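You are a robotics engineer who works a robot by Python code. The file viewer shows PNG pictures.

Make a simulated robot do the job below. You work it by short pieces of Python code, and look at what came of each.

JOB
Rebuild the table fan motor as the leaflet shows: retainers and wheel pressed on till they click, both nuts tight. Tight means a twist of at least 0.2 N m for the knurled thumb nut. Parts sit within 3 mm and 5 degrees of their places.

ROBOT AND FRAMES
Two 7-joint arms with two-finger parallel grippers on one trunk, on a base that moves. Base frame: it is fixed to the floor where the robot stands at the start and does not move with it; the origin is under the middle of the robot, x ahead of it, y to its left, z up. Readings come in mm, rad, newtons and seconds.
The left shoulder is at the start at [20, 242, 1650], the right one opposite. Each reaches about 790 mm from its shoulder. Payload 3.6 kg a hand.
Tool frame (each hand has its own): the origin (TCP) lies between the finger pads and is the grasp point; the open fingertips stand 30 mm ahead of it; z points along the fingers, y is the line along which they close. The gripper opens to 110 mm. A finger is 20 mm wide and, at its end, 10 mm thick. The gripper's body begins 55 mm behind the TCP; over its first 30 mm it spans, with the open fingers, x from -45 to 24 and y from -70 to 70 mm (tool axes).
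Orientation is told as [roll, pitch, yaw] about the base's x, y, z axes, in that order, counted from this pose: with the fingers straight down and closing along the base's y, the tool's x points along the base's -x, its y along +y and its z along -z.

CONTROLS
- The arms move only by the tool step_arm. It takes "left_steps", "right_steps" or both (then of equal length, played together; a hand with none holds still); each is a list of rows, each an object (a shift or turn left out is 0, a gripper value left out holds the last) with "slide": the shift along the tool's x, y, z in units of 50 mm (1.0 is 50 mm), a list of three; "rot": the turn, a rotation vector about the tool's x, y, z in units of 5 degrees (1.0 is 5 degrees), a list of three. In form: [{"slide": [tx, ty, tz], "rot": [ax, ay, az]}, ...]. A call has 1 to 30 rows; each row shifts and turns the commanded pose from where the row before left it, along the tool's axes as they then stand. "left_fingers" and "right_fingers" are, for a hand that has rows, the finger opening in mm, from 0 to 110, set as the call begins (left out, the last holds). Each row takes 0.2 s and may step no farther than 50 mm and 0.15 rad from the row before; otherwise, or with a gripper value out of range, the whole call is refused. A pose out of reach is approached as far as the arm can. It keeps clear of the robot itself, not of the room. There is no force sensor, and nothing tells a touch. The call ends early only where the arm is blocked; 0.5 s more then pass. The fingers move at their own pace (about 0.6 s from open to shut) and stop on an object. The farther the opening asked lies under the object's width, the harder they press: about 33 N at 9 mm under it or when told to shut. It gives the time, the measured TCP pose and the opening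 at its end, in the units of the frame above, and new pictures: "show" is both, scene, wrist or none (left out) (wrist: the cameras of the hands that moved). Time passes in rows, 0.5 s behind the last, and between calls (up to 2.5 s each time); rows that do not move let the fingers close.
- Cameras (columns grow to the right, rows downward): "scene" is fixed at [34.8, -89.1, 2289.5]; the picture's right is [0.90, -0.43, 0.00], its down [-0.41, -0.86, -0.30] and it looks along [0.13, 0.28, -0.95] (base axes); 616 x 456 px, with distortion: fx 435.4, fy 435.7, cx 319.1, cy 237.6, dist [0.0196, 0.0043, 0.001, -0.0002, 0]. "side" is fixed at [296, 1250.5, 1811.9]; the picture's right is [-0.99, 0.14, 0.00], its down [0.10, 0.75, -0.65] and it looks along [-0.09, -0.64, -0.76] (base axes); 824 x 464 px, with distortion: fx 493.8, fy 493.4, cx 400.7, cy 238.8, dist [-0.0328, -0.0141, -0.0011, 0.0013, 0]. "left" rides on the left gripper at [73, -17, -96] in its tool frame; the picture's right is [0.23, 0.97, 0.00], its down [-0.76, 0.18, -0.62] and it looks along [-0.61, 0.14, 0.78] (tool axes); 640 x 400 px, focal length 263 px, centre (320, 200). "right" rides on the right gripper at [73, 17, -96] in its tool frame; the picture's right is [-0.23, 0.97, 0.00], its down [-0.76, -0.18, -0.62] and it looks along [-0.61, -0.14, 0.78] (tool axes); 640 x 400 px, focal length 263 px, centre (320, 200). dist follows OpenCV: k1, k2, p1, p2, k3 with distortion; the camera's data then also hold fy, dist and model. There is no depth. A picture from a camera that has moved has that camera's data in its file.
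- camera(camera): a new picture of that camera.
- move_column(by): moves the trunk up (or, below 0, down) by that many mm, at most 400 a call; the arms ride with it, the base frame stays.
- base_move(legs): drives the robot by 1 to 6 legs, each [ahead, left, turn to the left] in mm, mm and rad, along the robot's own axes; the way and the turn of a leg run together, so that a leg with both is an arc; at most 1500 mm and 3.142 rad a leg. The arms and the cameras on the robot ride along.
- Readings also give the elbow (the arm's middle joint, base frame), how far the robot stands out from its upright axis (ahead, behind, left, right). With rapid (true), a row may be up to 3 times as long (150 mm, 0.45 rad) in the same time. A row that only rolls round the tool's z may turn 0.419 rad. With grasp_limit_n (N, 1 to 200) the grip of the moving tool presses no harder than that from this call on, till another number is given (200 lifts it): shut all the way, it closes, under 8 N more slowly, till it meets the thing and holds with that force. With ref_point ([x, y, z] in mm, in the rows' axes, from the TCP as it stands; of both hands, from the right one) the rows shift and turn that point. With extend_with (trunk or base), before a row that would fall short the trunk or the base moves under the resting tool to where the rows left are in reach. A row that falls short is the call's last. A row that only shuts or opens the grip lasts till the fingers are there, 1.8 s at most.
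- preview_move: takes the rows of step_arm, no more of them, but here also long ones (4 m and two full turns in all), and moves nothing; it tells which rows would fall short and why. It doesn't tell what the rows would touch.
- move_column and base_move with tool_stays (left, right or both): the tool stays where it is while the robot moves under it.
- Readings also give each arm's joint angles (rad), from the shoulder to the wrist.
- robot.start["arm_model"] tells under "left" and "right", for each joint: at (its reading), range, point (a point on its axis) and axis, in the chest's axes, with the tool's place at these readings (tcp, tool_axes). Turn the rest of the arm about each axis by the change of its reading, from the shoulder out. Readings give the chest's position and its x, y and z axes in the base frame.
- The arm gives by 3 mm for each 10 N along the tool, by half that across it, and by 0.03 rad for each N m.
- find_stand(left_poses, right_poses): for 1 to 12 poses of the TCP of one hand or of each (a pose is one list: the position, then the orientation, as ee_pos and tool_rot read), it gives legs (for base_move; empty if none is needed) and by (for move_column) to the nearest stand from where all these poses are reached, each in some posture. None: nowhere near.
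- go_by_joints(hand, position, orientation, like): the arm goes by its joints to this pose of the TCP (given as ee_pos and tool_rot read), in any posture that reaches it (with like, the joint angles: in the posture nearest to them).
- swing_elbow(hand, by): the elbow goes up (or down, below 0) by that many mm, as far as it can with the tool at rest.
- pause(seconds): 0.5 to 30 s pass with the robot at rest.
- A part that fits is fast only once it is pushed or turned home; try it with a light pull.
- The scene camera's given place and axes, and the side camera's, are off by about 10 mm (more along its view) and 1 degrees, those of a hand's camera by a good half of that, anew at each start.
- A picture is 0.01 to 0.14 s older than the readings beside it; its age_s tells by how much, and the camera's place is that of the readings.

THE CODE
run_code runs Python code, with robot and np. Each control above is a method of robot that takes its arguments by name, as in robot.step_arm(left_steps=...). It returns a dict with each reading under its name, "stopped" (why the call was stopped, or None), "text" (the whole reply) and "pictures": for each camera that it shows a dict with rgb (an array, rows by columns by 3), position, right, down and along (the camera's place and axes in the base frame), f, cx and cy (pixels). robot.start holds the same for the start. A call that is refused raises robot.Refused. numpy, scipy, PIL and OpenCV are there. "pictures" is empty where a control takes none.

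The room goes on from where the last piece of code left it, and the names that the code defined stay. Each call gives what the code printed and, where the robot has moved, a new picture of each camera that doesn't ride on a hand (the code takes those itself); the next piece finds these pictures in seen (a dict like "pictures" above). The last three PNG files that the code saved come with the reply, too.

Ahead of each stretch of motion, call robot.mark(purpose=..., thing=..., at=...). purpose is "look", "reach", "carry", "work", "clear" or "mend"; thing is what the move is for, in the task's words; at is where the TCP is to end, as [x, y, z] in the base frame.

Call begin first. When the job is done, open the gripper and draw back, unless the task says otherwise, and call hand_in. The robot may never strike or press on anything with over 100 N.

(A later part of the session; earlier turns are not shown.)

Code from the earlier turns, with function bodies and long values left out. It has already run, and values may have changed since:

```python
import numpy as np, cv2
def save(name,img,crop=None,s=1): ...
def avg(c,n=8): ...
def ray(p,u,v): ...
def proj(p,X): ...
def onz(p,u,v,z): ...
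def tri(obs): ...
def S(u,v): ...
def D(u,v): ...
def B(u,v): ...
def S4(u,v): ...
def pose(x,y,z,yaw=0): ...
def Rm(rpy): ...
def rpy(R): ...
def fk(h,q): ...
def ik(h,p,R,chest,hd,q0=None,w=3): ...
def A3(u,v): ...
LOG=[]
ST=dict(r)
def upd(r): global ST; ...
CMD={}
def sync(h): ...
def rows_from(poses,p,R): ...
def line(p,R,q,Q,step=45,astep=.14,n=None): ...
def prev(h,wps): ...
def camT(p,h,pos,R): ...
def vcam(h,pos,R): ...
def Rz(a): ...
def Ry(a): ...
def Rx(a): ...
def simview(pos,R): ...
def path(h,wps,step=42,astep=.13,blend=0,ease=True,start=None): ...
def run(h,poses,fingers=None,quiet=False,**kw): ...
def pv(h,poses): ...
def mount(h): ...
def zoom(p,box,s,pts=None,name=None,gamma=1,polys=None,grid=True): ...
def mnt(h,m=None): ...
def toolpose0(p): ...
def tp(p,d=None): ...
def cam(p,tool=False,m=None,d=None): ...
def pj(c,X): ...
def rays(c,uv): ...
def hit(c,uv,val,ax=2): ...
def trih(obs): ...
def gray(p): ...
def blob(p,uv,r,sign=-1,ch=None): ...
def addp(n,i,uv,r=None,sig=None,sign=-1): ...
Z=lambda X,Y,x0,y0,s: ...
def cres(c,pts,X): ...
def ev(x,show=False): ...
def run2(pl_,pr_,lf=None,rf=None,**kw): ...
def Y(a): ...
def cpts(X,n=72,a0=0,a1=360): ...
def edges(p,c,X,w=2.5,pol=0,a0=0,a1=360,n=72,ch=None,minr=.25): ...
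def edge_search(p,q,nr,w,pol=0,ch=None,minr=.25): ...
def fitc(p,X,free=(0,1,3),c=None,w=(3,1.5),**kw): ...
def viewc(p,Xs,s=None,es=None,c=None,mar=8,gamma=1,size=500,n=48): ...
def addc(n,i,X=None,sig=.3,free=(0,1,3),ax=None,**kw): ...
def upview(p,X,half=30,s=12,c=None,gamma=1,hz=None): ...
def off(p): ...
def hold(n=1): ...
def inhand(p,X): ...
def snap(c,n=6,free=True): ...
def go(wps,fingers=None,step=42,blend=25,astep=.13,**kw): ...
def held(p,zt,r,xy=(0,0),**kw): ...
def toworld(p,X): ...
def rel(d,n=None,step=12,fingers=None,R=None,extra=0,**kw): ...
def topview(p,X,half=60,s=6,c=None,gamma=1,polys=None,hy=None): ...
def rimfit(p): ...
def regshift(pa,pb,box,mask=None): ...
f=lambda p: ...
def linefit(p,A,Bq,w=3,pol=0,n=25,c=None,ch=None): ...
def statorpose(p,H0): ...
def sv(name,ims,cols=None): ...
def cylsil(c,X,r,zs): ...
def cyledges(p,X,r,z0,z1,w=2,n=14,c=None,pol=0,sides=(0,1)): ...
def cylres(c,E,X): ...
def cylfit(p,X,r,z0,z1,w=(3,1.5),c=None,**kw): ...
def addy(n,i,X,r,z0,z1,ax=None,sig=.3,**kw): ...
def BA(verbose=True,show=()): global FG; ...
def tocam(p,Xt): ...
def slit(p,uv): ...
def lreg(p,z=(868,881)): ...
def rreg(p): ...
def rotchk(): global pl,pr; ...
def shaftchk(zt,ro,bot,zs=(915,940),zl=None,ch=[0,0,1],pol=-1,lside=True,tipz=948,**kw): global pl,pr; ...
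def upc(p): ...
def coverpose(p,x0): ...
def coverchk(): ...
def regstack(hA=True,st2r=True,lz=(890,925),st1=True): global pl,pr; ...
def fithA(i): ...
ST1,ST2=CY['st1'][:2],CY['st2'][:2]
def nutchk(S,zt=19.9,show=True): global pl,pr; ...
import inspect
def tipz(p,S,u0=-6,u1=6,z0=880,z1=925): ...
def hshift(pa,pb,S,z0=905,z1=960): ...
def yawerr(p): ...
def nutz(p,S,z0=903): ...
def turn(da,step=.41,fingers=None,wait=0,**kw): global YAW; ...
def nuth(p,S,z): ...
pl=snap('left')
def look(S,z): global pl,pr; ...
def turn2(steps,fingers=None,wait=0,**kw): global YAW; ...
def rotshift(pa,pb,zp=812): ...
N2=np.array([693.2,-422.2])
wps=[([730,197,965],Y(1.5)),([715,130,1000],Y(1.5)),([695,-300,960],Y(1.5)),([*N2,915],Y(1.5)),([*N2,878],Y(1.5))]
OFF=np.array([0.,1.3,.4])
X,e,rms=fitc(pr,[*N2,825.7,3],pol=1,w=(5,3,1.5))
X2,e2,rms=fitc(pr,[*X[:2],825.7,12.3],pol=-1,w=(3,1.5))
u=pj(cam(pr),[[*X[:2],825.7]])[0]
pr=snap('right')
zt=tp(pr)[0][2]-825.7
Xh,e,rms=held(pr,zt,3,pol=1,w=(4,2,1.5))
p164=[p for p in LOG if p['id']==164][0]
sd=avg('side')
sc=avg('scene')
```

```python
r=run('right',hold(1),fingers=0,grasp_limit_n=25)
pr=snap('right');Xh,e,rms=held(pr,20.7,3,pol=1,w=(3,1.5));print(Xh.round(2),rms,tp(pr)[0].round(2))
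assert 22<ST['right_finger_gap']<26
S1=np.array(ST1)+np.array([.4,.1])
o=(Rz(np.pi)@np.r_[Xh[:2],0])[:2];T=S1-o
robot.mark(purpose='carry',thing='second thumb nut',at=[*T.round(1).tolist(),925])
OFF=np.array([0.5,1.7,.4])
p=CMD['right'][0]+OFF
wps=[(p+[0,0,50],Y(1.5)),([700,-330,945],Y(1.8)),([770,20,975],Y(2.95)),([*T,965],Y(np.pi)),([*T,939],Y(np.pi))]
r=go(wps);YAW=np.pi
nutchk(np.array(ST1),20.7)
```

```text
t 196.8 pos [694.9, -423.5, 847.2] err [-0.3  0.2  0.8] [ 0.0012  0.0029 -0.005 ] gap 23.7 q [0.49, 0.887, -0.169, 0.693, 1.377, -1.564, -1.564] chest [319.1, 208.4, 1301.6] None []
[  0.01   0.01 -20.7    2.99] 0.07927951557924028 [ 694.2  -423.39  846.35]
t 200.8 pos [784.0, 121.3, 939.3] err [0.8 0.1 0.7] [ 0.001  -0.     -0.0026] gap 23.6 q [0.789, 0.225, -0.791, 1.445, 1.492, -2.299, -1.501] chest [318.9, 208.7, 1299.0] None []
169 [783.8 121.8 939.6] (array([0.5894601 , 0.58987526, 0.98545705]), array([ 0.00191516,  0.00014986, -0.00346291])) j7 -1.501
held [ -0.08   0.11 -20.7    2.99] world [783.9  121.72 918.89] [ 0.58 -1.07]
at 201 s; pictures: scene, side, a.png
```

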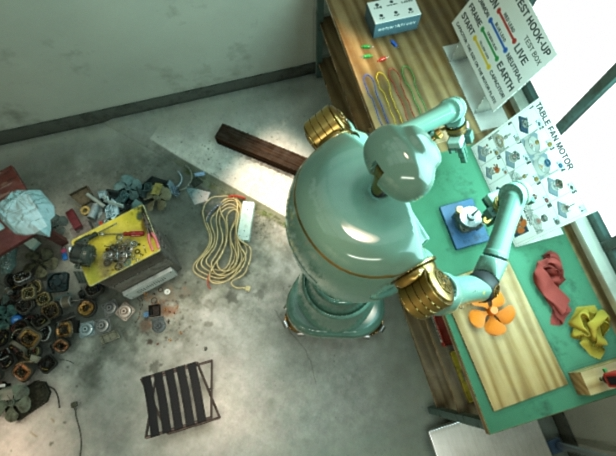

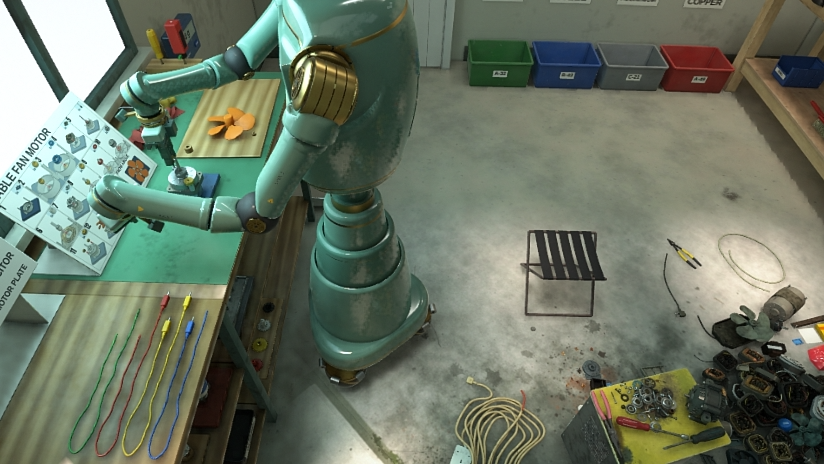

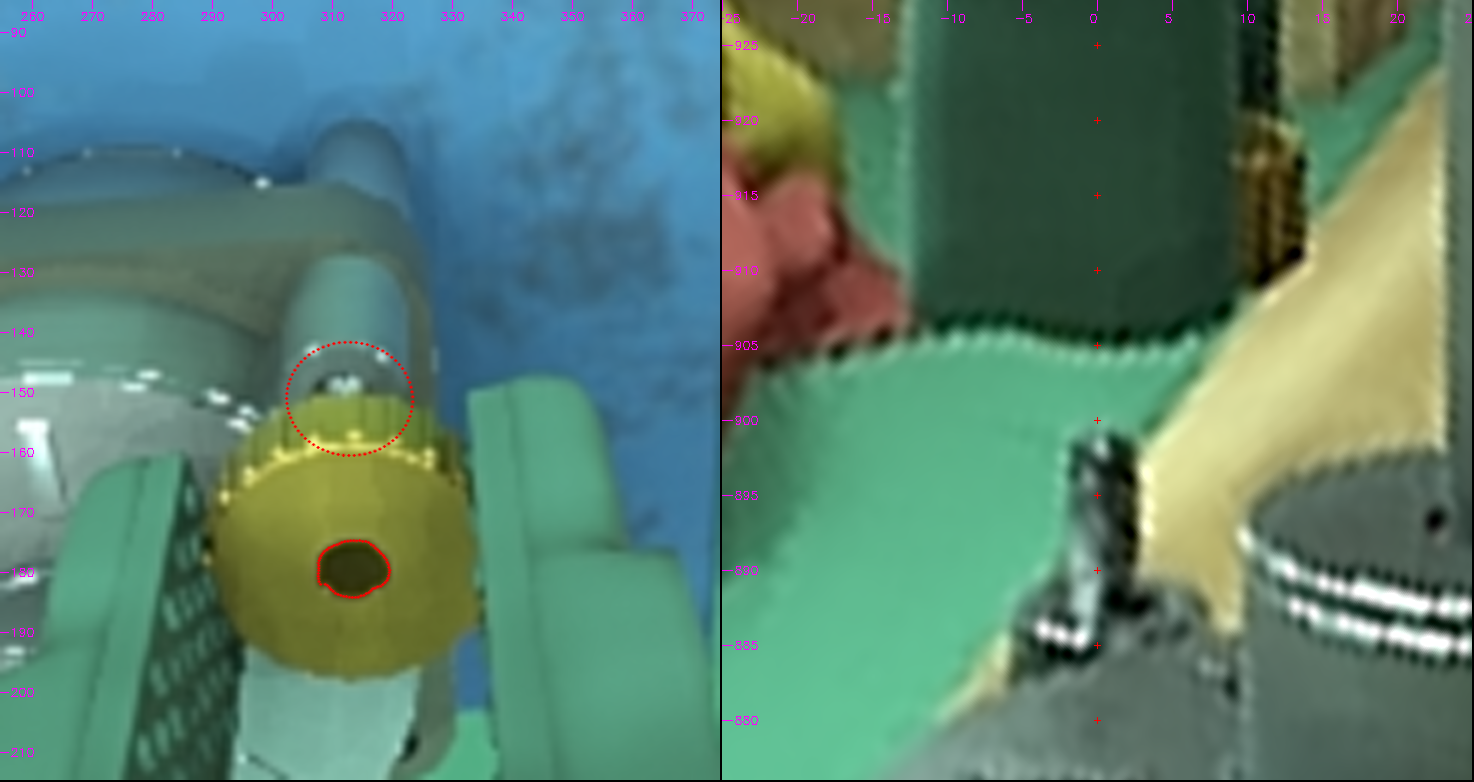

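```python
p,R=CMD['right'];pl0=pl
r=run('right',[(p+np.array([.1,.9,-3]),R),(p+np.array([.1,.9,-6.5]),R),(p+np.array([.1,.9,-9.5]),R)])
nutchk(np.array(ST1),20.7);print(hshift(pl0,pl,ST1,915,965))
```

```text
t 201.7 pos [784.1, 121.0, 930.1] err [ 0.8 -1.1  1. ] [ 0.001   0.002  -0.0026] gap 23.6 q [0.777, 0.216, -0.794, 1.422, 1.452, -2.258, -1.534] chest [318.9, 208.7, 1299.0] None []
171 [783.3 121.8 930.2] (array([ 0.00768321, -0.30920443,  1.07062999]), array([ 0.00104392,  0.00183877, -0.00256681])) j7 -1.534
held [ -0.13   0.11 -20.7    2.93] world [783.43 121.71 909.47] [ 0.11 -1.08]
(np.float64(-9.95), np.float64(0.894))
at 202 s; pictures: scene, side, a.png
```

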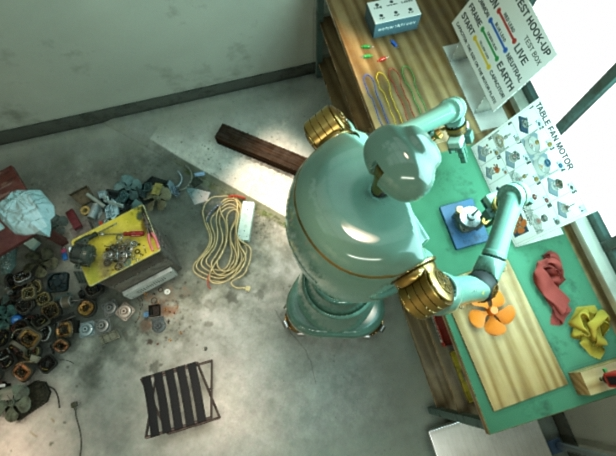

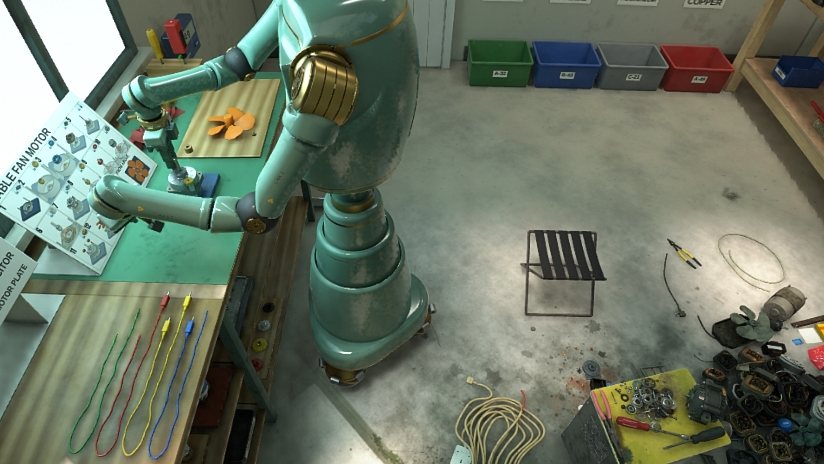

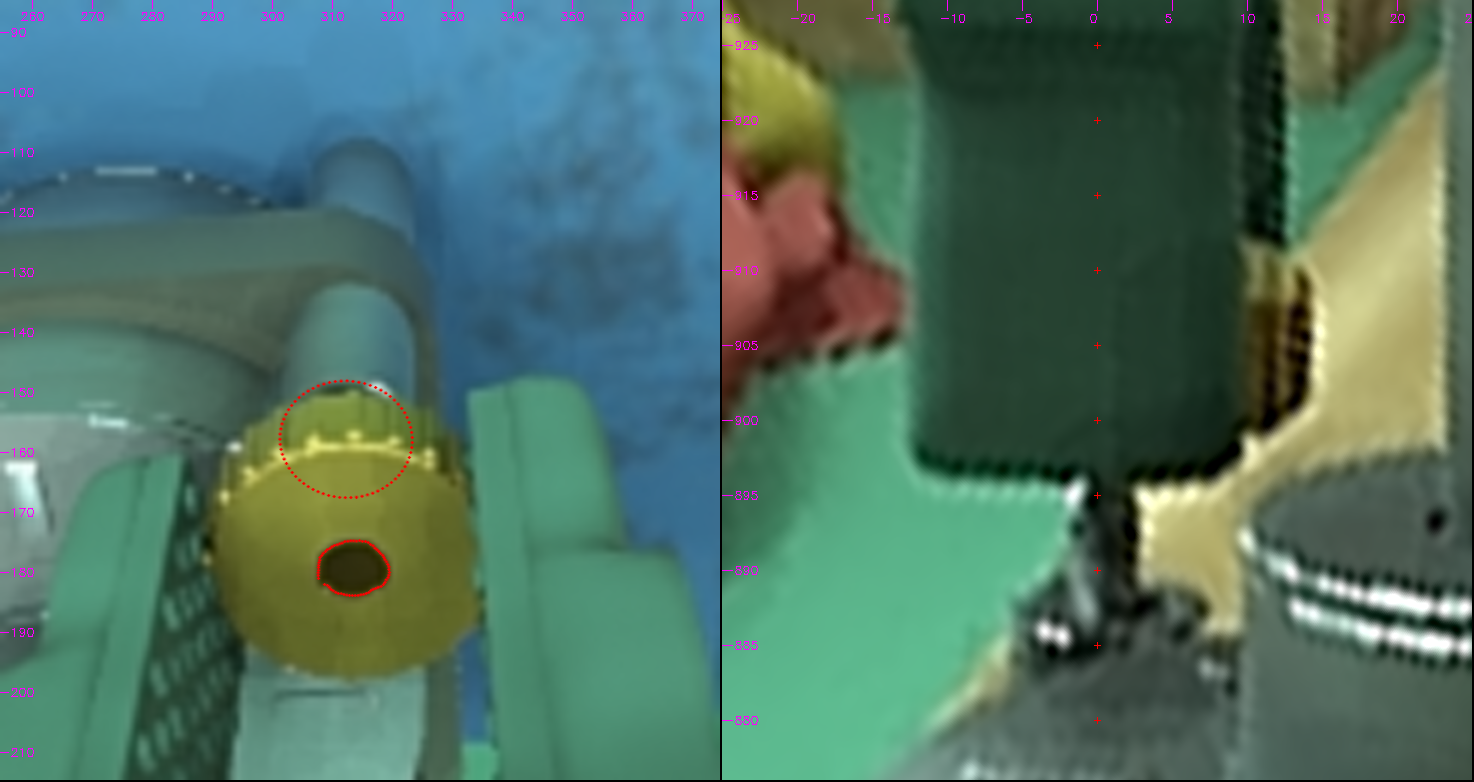

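```python
p,R=CMD['right'];pl0=pl
r=run('right',[(p+np.array([.2,.4,-3]),R),(p+np.array([.2,.4,-6]),R),(p+np.array([.2,.4,-8.2]),R)])
nutchk(np.array(ST1),20.7);print(hshift(pl0,pl,ST1,915,965),ST["right joints allow a turn about the tool's z of"])
```

```text
t 202.5 pos [784.0, 123.5, 924.7] err [0.5 1.  3.8] [-0.001  -0.002  -0.0026] gap 23.6 q [0.773, 0.213, -0.796, 1.407, 1.428, -2.234, -1.557] chest [318.3, 207.6, 1298.9] None []
173 [783.9 123.5 924.9] (array([0.33813477, 1.00923094, 3.95807203]), array([-0.0002065 , -0.00233128, -0.00383628])) j7 -1.557
held [ -0.4    0.2  -20.7    2.97] world [784.32 123.31 904.16] [0.99 0.51]
(np.float64(-6.35), np.float64(0.96)) [4.363, -1.396]
at 203 s; pictures: scene, side, a.png
```

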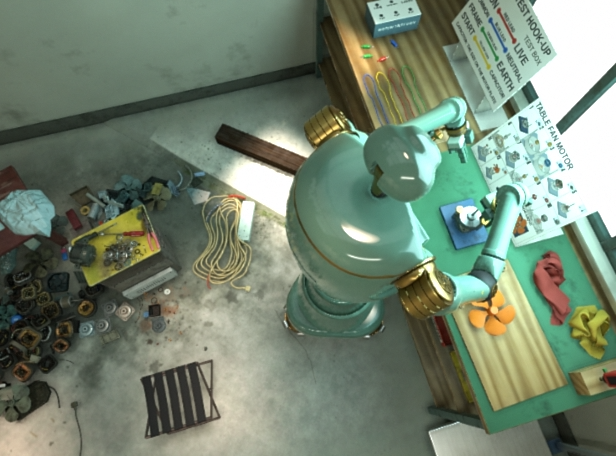

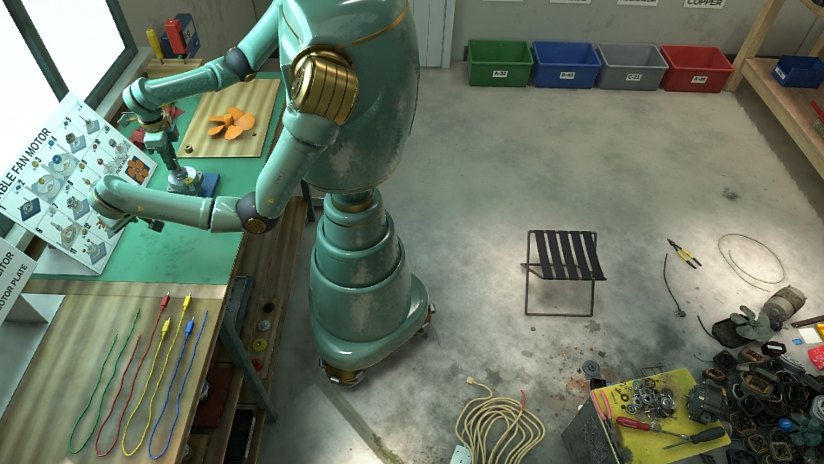

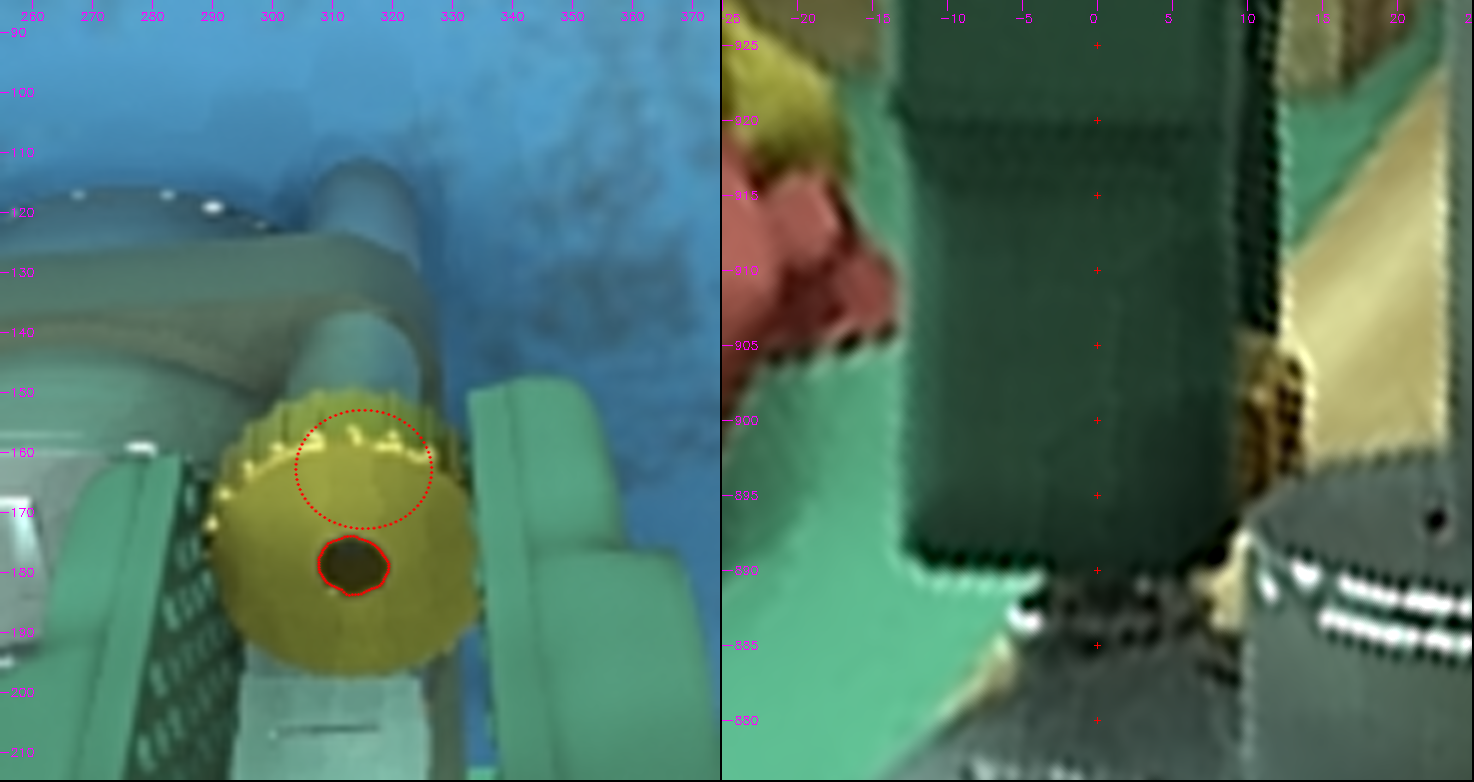

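```python
robot.mark(purpose='work',thing='second thumb nut',at=[784,123,922])
p=CMD['right'][0]
for tgt in (-1.38,-1.3,-1.21,-1.1):
    n=int(np.ceil((YAW-tgt)/.41));t=pv('right',[(p,Y(YAW+(tgt-YAW)*i/n)) for i in range(1,n+1)]);print(tgt,t[:120])
    if 'every row' in t: break
YLO=max(tgt,-1.3)
r=turn(YLO-YAW);look(ST1,903.1);print(ST["right joints allow a turn about the tool's z of"])
sv('a.png',[zoom(pr,(255,105,375,215),6),upview(pl,[*ST1,897],28,14,hz=22)])
```

```text
-1.38 every row is in reach
t 205.1 pos [784.2, 123.0, 924.3] err [0.7 0.5 3.4] [-0.0049  0.0028  0.002 ] gap 23.7 q [0.548, -0.244, -0.134, 1.396, 0.798, -2.468, 2.489] chest [318.3, 208.7, 1300.8] None []
tcp [784.52 122.7  924.2 ] off [0.98 0.19 3.3 ] [-0.0052  0.0018  0.0015] nut (array([783.17, 122.79, 903.04,   2.75]), 0.13)
[0.0, -5.76]
at 205 s; pictures: scene, side, a.png
```

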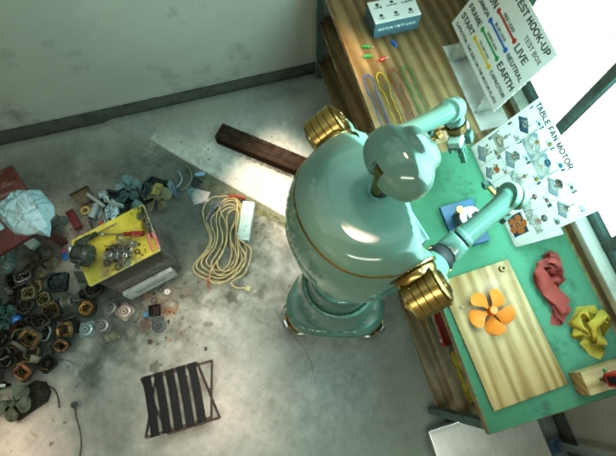

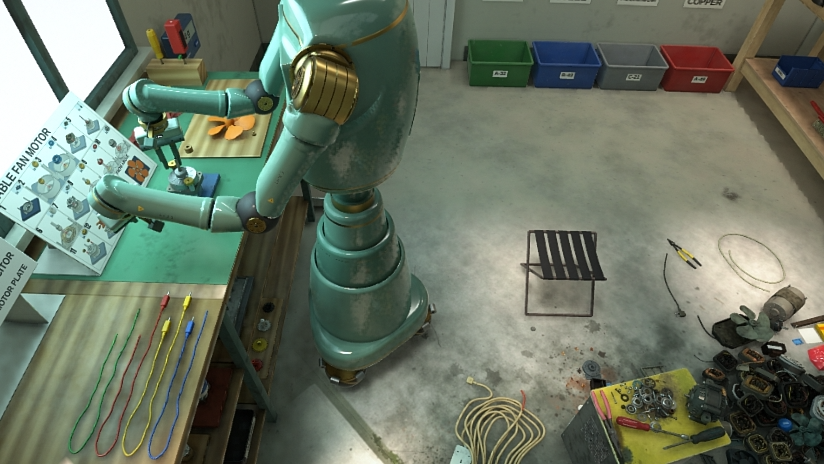

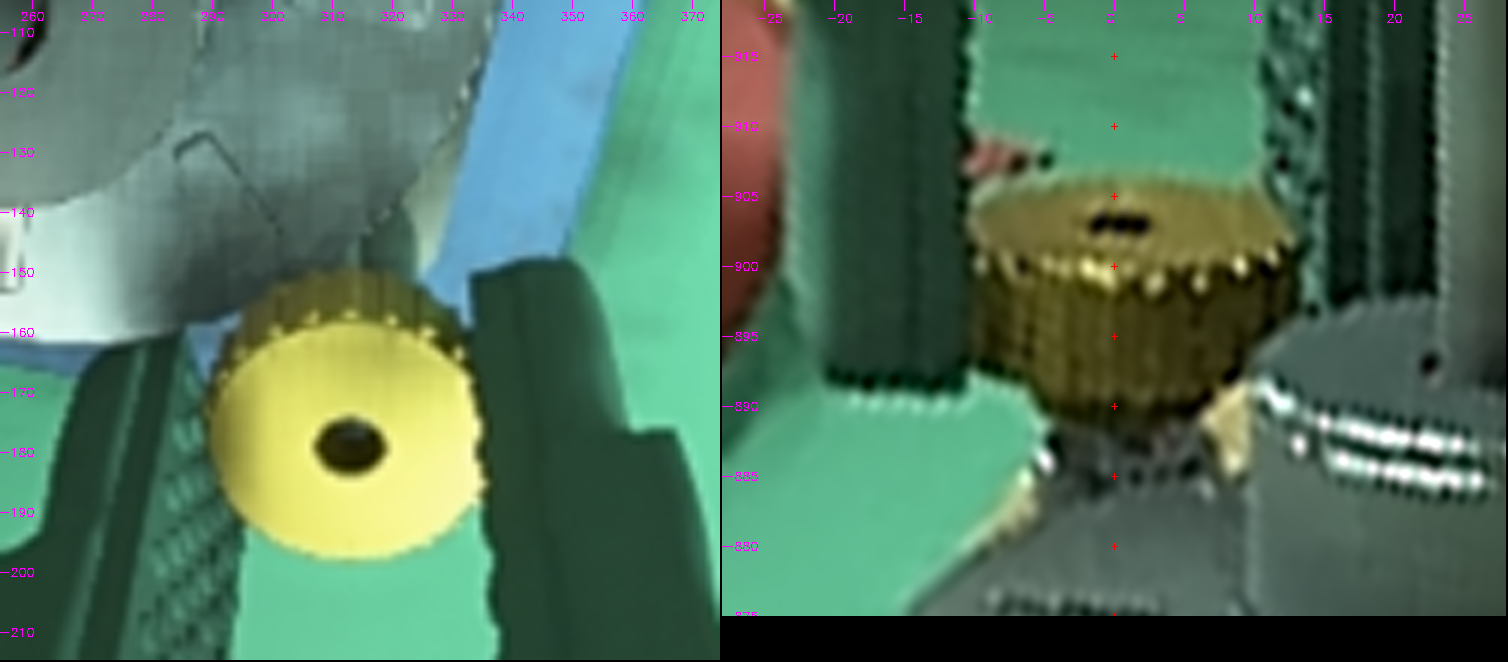

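```python
YHI=4.45;YLO=-1.22;z=903.04;ims=[]
for k in range(3):
    r=turn(YHI-YAW,fingers=31,wait=1);look(ST1,z)
    Xh=held(pr,tp(pr)[0][2]-z,3,pol=1)[0];print('in hand',Xh.round(2))
    assert np.abs(Xh[:2]).max()<2.8
    r=turn(YLO-YAW,fingers=0,wait=1);z-=.72;look(ST1,z)
    ims.append(upview(pl,[*ST1,897],20,12,hz=16))
    zz=nuth(pl,ST1,z)[0][2]
    if abs(zz-z)>.5: print('height off',zz,z);break
sv('a.png',ims)
```

```text
t 209.0 pos [784.5, 121.9, 921.0] err [ 1.  -0.6  0.1] [-0.0007  0.0012 -0.0018] gap 30.6 q [0.824, 0.258, -0.899, 1.4, 1.47, -2.149, -2.862] chest [318.8, 207.9, 1298.8] None []
tcp [784.12 122.37 921.18] off [ 0.58 -0.14  0.28] [-0.0005  0.0011 -0.0017] nut (array([782.72, 122.79, 903.42,   3.19]), 0.16)
in hand [ -0.38  -0.3  -18.14   3.05]
t 212.9 pos [784.0, 121.5, 919.9] err [ 0.5 -1.  -1. ] [ 0.0002  0.0054 -0.002 ] gap 23.7 q [0.553, -0.194, -0.192, 1.395, 0.88, -2.468, 2.464] chest [318.7, 208.0, 1299.0] None []
tcp [784.28 122.   919.45] off [ 0.75 -0.51 -1.45] [ 0.0012  0.0052 -0.0022] nut (array([782.61, 122.79, 902.79,   3.13]), 0.19)
t 216.7 pos [782.7, 123.5, 922.1] err [-0.8  1.   1.2] [-0.0051  0.0003  0.0002] gap 30.5 q [0.826, 0.257, -0.902, 1.403, 1.471, -2.155, -2.855] chest [318.0, 208.7, 1298.6] None []
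tcp [782.96 123.51 922.09] off [-0.57  1.    1.19] [-0.0057 -0.0003 -0.    ] nut (array([783.47, 122.79, 901.97,   6.69]), 0.18)
in hand [ -0.15   0.14 -19.77   2.95]
t 220.4 pos [783.8, 123.6, 922.0] err [0.3 1.1 1.1] [0.0008 0.0035 0.001 ] gap 24.1 q [0.555, -0.185, -0.204, 1.396, 0.897, -2.473, 2.478] chest [319.1, 208.2, 1299.9] None []
tcp [783.86 123.05 921.19] off [0.32 0.55 0.29] [ 0.001   0.004  -0.0001] nut (array([782.85, 122.79, 902.18,   2.93]), 0.16)
height off 902.18 901.5999999999999
at 220 s; pictures: scene, side, a.png
```

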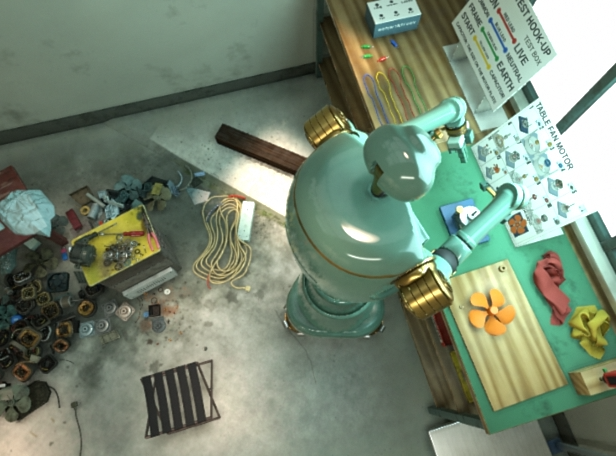

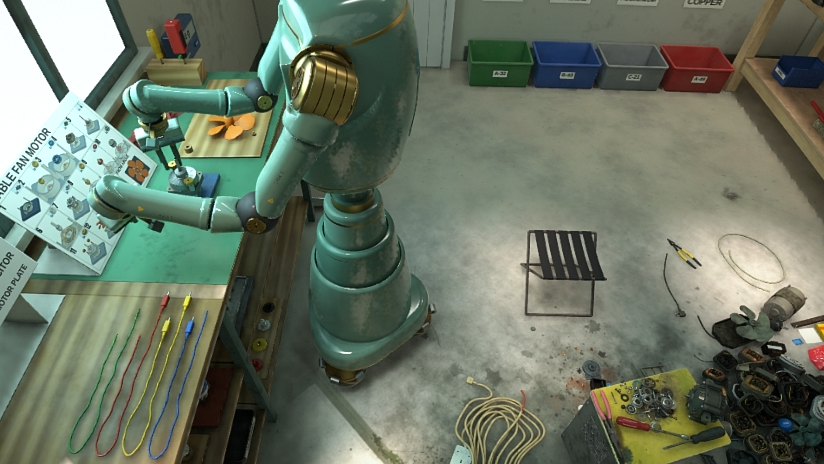

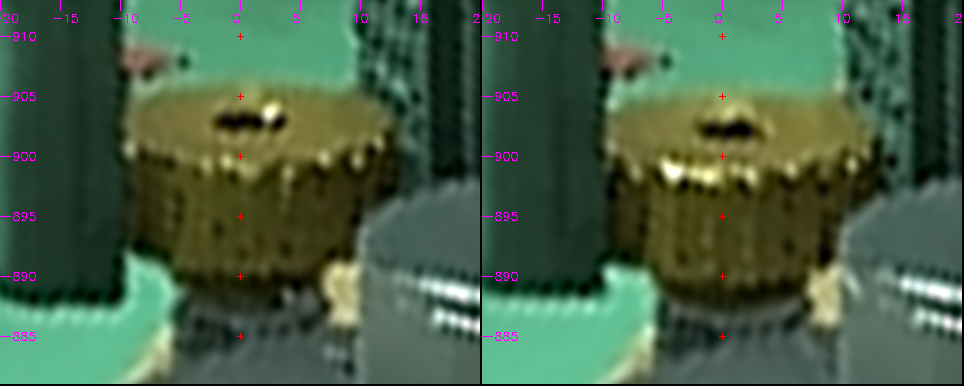

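```python
z=902.15;ims=[]
r=turn(YHI-YAW,fingers=31,wait=1);look(ST1,z)
r=turn(YLO-YAW,fingers=0,wait=1);z-=.72;look(ST1,z);ims.append(upview(pl,[*ST1,894],18,16,hz=14,gamma=.6))
r=turn(YHI-YAW,fingers=31,wait=1);look(ST1,z);ims.append(upview(pl,[*ST1,894],18,16,hz=14,gamma=.6))
prA=pr;plB=pl
sv('a.png',ims);sv('b.png',[zoom(pr,(255,105,375,215),7)])
```

```text
t 224.1 pos [783.2, 123.8, 921.4] err [-0.3  1.3  0.5] [-0.0051  0.0003  0.0002] gap 30.6 q [0.829, 0.258, -0.909, 1.403, 1.473, -2.149, -2.854] chest [319.1, 208.3, 1299.1] None []
tcp [782.89 123.46 921.1 ] off [-0.64  0.95  0.2 ] [-0.0043 -0.0004 -0.0004] nut (array([783.26, 122.79, 902.13,   2.88]), 0.27)
t 227.7 pos [782.2, 123.0, 921.0] err [-1.3  0.5  0.1] [ 0.0015  0.0016 -0.004 ] gap 24.2 q [0.557, -0.164, -0.23, 1.4, 0.929, -2.47, 2.503] chest [318.8, 208.7, 1300.0] None []
tcp [782.91 122.61 921.34] off [-0.63  0.1   0.44] [ 0.0016  0.0014 -0.0047] nut (array([783.12, 122.79, 901.38,   2.7 ]), 0.19)
t 231.4 pos [784.2, 124.5, 920.6] err [ 0.7  2.  -0.3] [-0.0008 -0.0029 -0.0008] gap 31.1 q [0.838, 0.265, -0.925, 1.4, 1.478, -2.133, -2.857] chest [318.8, 208.5, 1299.5] None []
tcp [784.17 124.46 921.35] off [0.63 1.96 0.45] [-0.0021 -0.0018 -0.001 ] nut (array([783.01, 122.79, 901.5 ,   2.8 ]), 0.13)
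at 231 s; pictures: scene, side, a.png, b.png
```

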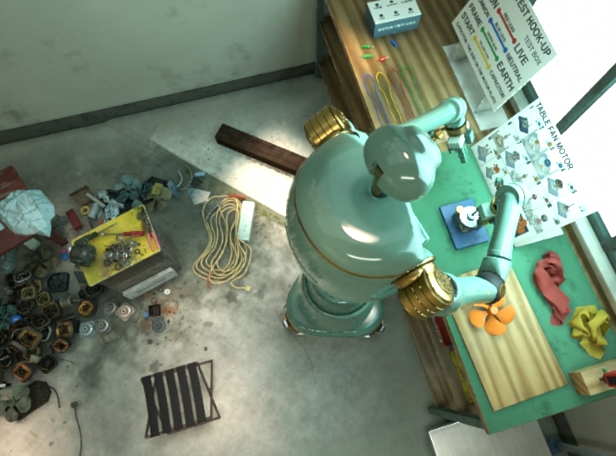

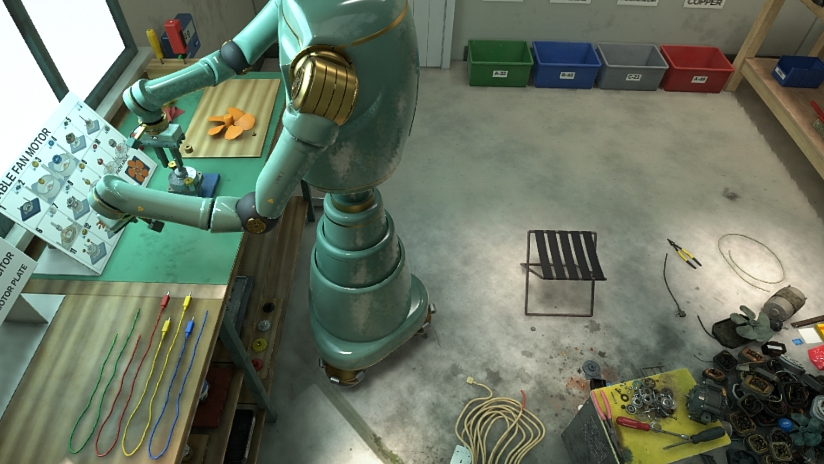

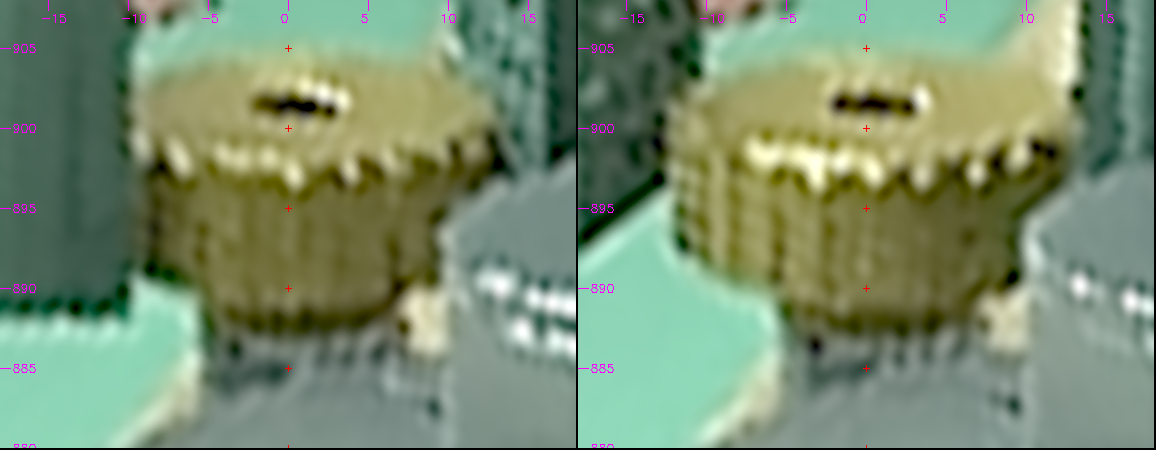

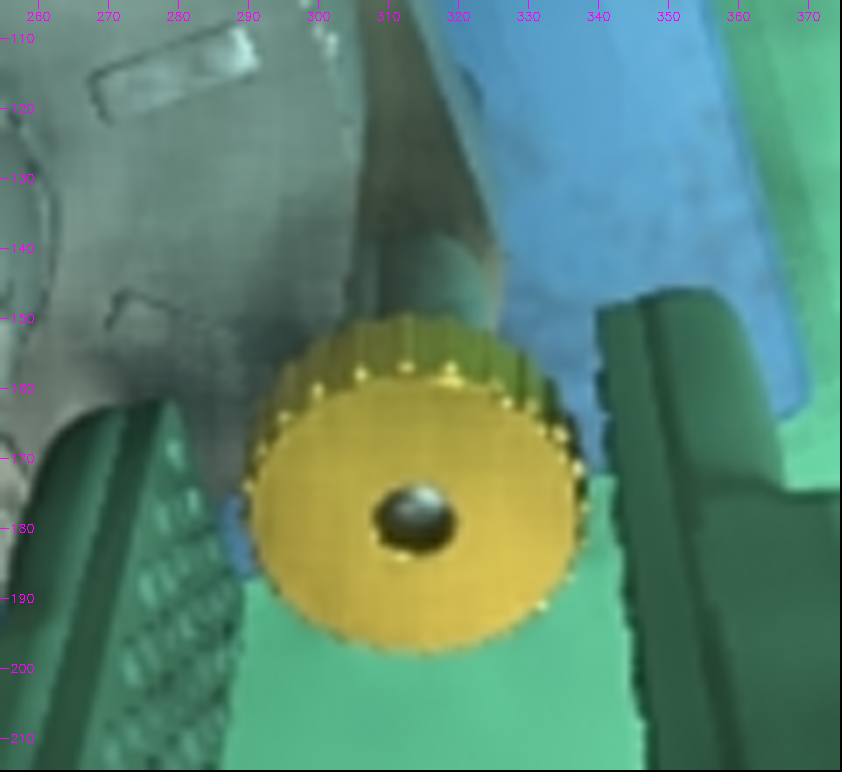

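```python
st=[-.4]*10+[-.35,-.3,-.3,-.25,-.2,-.17,-.1,-.05];print(sum(st),YAW+sum(st))
r=turn2(st,fingers=0,wait=1,grasp_limit_n=200);look(ST1,900.8);prB=pr;plC=pl
sv('a.png',[zoom(prA,(275,135,355,205),8),zoom(pr,(275,135,355,205),8)])
sv('b.png',[upview(plB,[*ST1,893],18,20,hz=13,gamma=.6),upview(pl,[*ST1,893],18,20,hz=13,gamma=.6)])
```

```text
-5.720000000000001 -1.2700000000000005
t 235.8 pos [783.4, 122.3, 920.8] err [-0.1 -0.2 -0.1] [-0.0029 -0.0009  0.001 ] gap 23.2 q [0.564, -0.14, -0.265, 1.398, 0.97, -2.471, 2.583] chest [318.7, 208.4, 1300.2] None []
tcp [783.82 122.03 921.27] off [ 0.29 -0.48  0.37] [-0.0024 -0.0004 -0.0004] nut (array([782.86, 122.79, 900.93,   2.86]), 0.16)
at 236 s; pictures: scene, side, a.png, b.png
```

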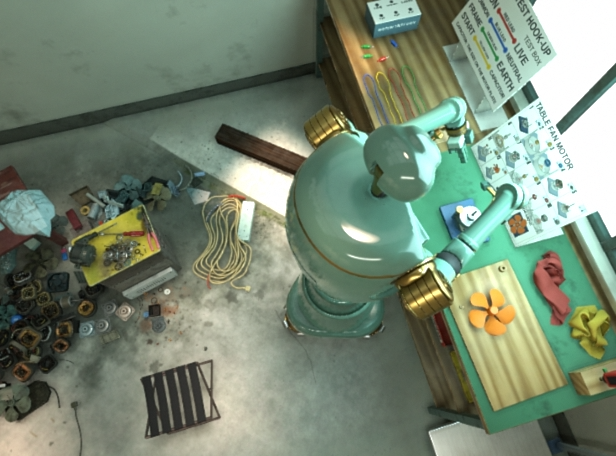

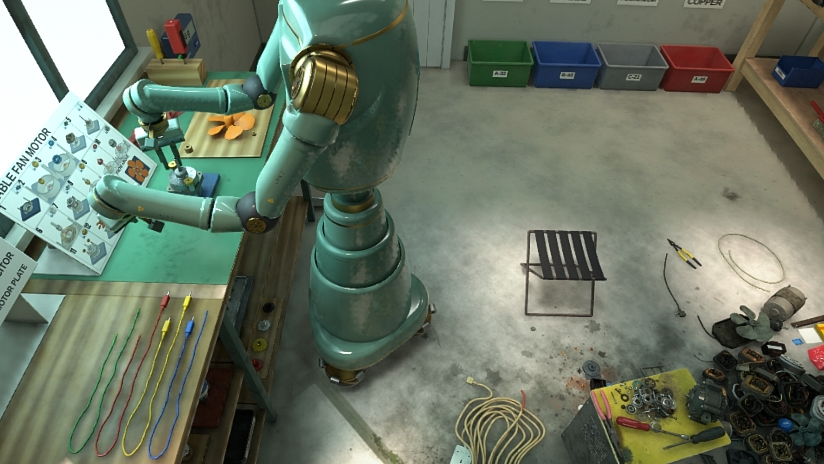

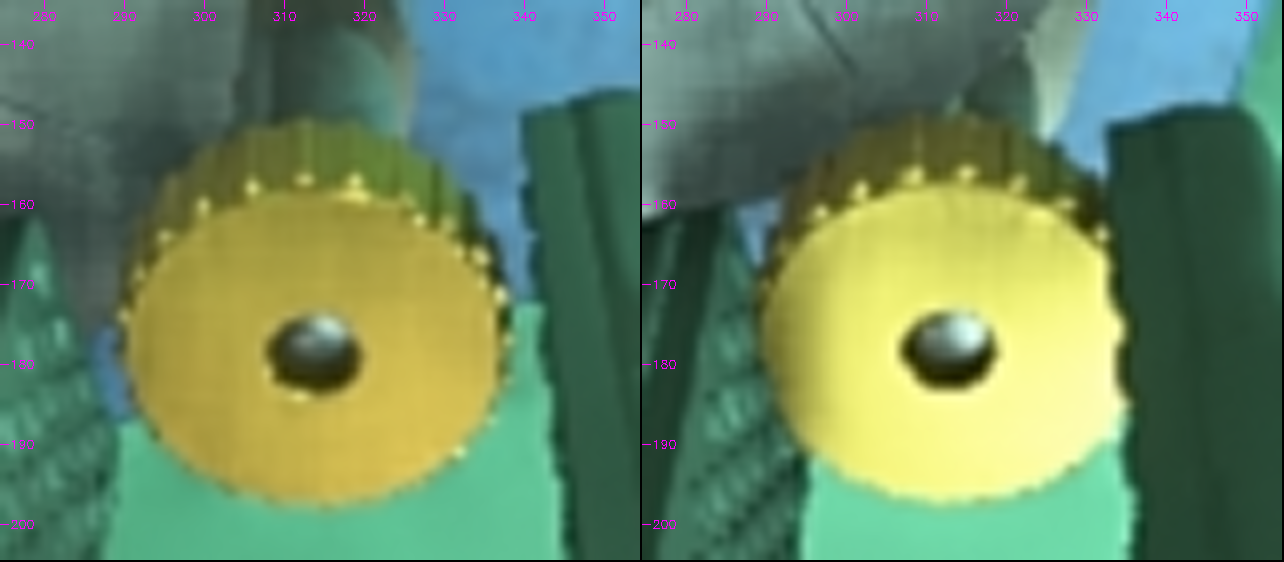

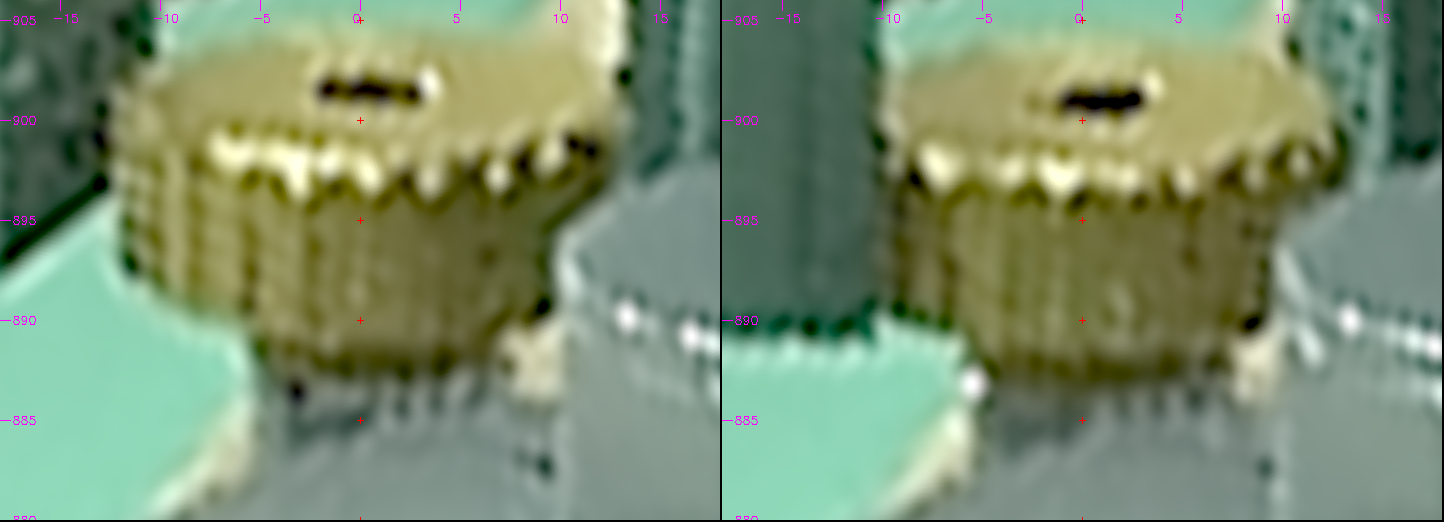

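```python
robot.mark(purpose='clear',thing='second thumb nut',at=[783.5,123,921])
r=run('right',hold(1),fingers=32);look(ST1,900.9)
print(rotshift(prB,pr))
sv('a.png',[zoom(prB,(0,0,640,400),1.2),zoom(pr,(0,0,640,400),1.2)])
sv('b.png',[upview(plC,[*ST1,893],18,20,hz=13,gamma=.6),upview(pl,[*ST1,893],18,20,hz=13,gamma=.6)])
```

```text
t 237.1 pos [783.4, 123.2, 921.3] err [-0.1  0.7  0.4] [-0.0029 -0.0009 -0.001 ] gap 32.3 q [0.565, -0.141, -0.265, 1.398, 0.969, -2.471, 2.585] chest [318.8, 208.6, 1300.2] None []
tcp [783.86 123.15 921.23] off [0.33 0.65 0.33] [-0.0032 -0.0011 -0.0005] nut (array([782.66, 122.79, 900.93,   2.78]), 0.15)
(array([ 0.61,  0.53,  0.09, -1.69, -1.31, -7.29]), 226, np.float64(0.169))
at 237 s; pictures: scene, side, a.png, b.png
```

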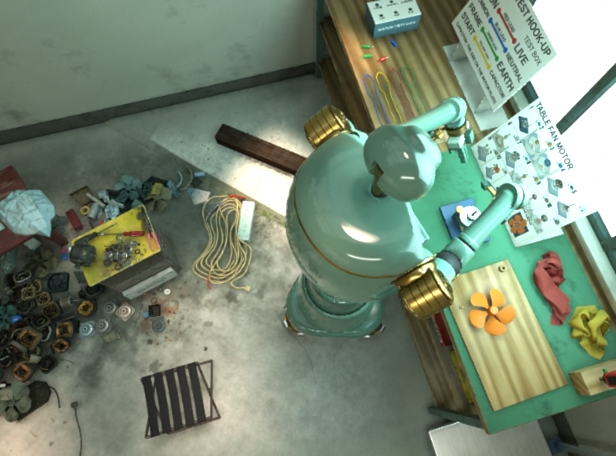

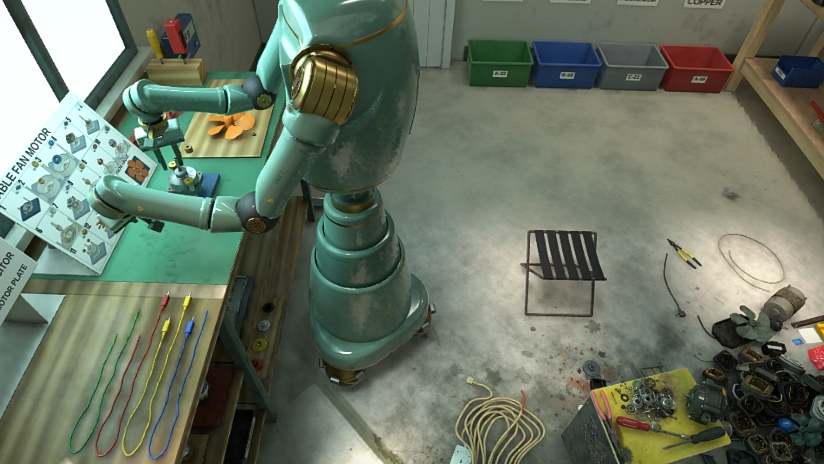

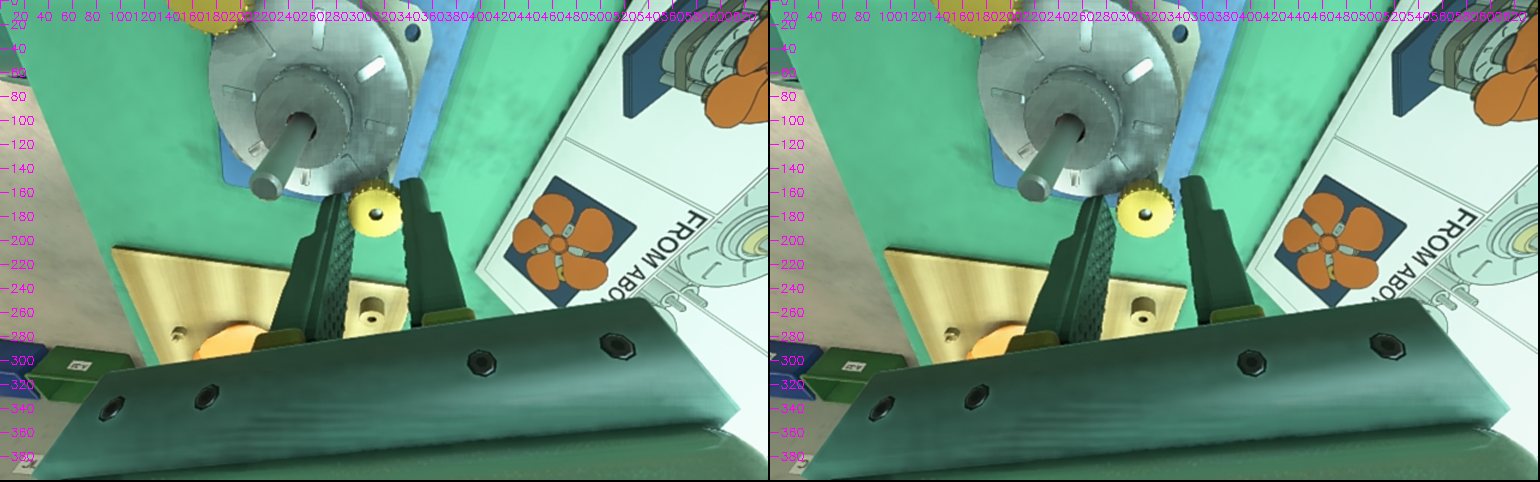

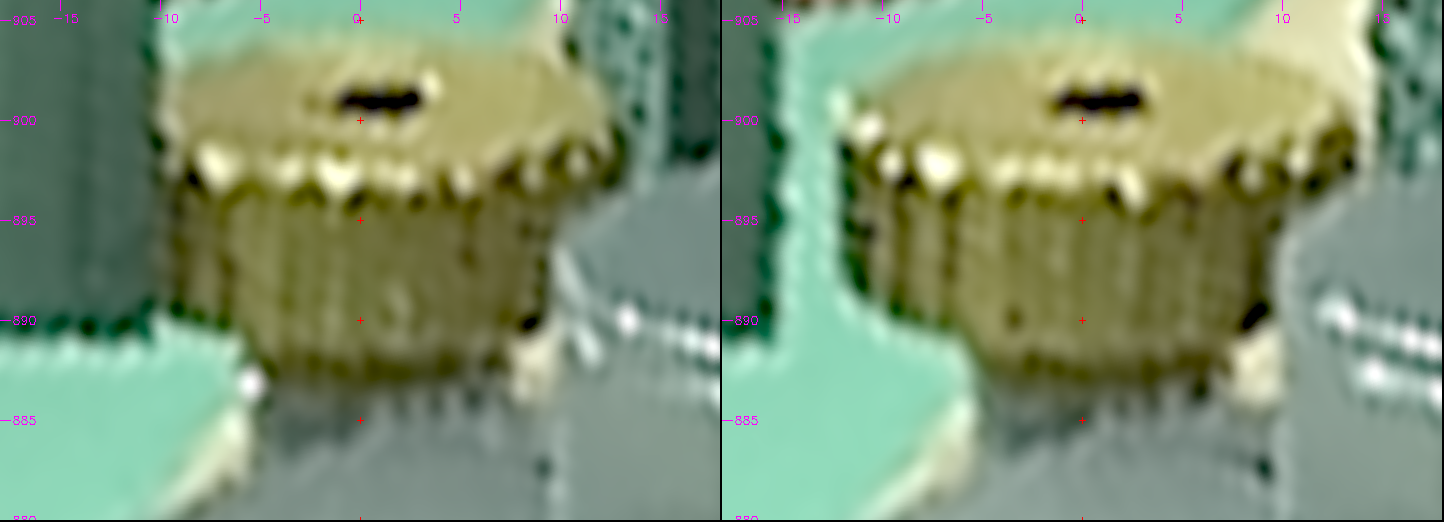

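```python
robot.mark(purpose='work',thing='second thumb nut',at=[783.5,123,921])
plB=pl
r=turn(1.5);look(ST1,900.9);prA=pr
r=turn2([-.2,-.3,-.3,-.27,-.2,-.1,-.07],fingers=0,wait=1);look(ST1,900.8);prB=pr;plC=pl
sv('a.png',[zoom(prA,(275,135,355,205),8),zoom(pr,(275,135,355,205),8)])
sv('b.png',[upview(plB,[*ST1,893],18,20,hz=13,gamma=.6),upview(pl,[*ST1,893],18,20,hz=13,gamma=.6)])
```

```text
t 238.4 pos [784.3, 123.4, 920.9] err [0.8 0.9 0. ] [0.0003 0.0073 0.004 ] gap 32.3 q [0.661, 0.072, -0.557, 1.391, 1.272, -2.382, 1.271] chest [318.7, 208.5, 1299.8] None []
tcp [784.35 123.49 921.02] off [0.81 0.99 0.12] [0.0007 0.006  0.0039] nut (array([783.56, 122.79, 901.51,   2.61]), 0.23)
t 240.9 pos [784.2, 121.9, 921.2] err [ 0.7 -0.6  0.3] [0.0027 0.0042 0.006 ] gap 23.5 q [0.571, -0.127, -0.278, 1.398, 0.998, -2.48, 2.536] chest [318.2, 208.4, 1298.5] None []
tcp [784.49 122.09 920.84] off [ 0.95 -0.42 -0.06] [0.0026 0.0039 0.0047] nut (array([783.38, 122.79, 900.68,   2.79]), 0.16)
at 241 s; pictures: scene, side, a.png, b.png
```

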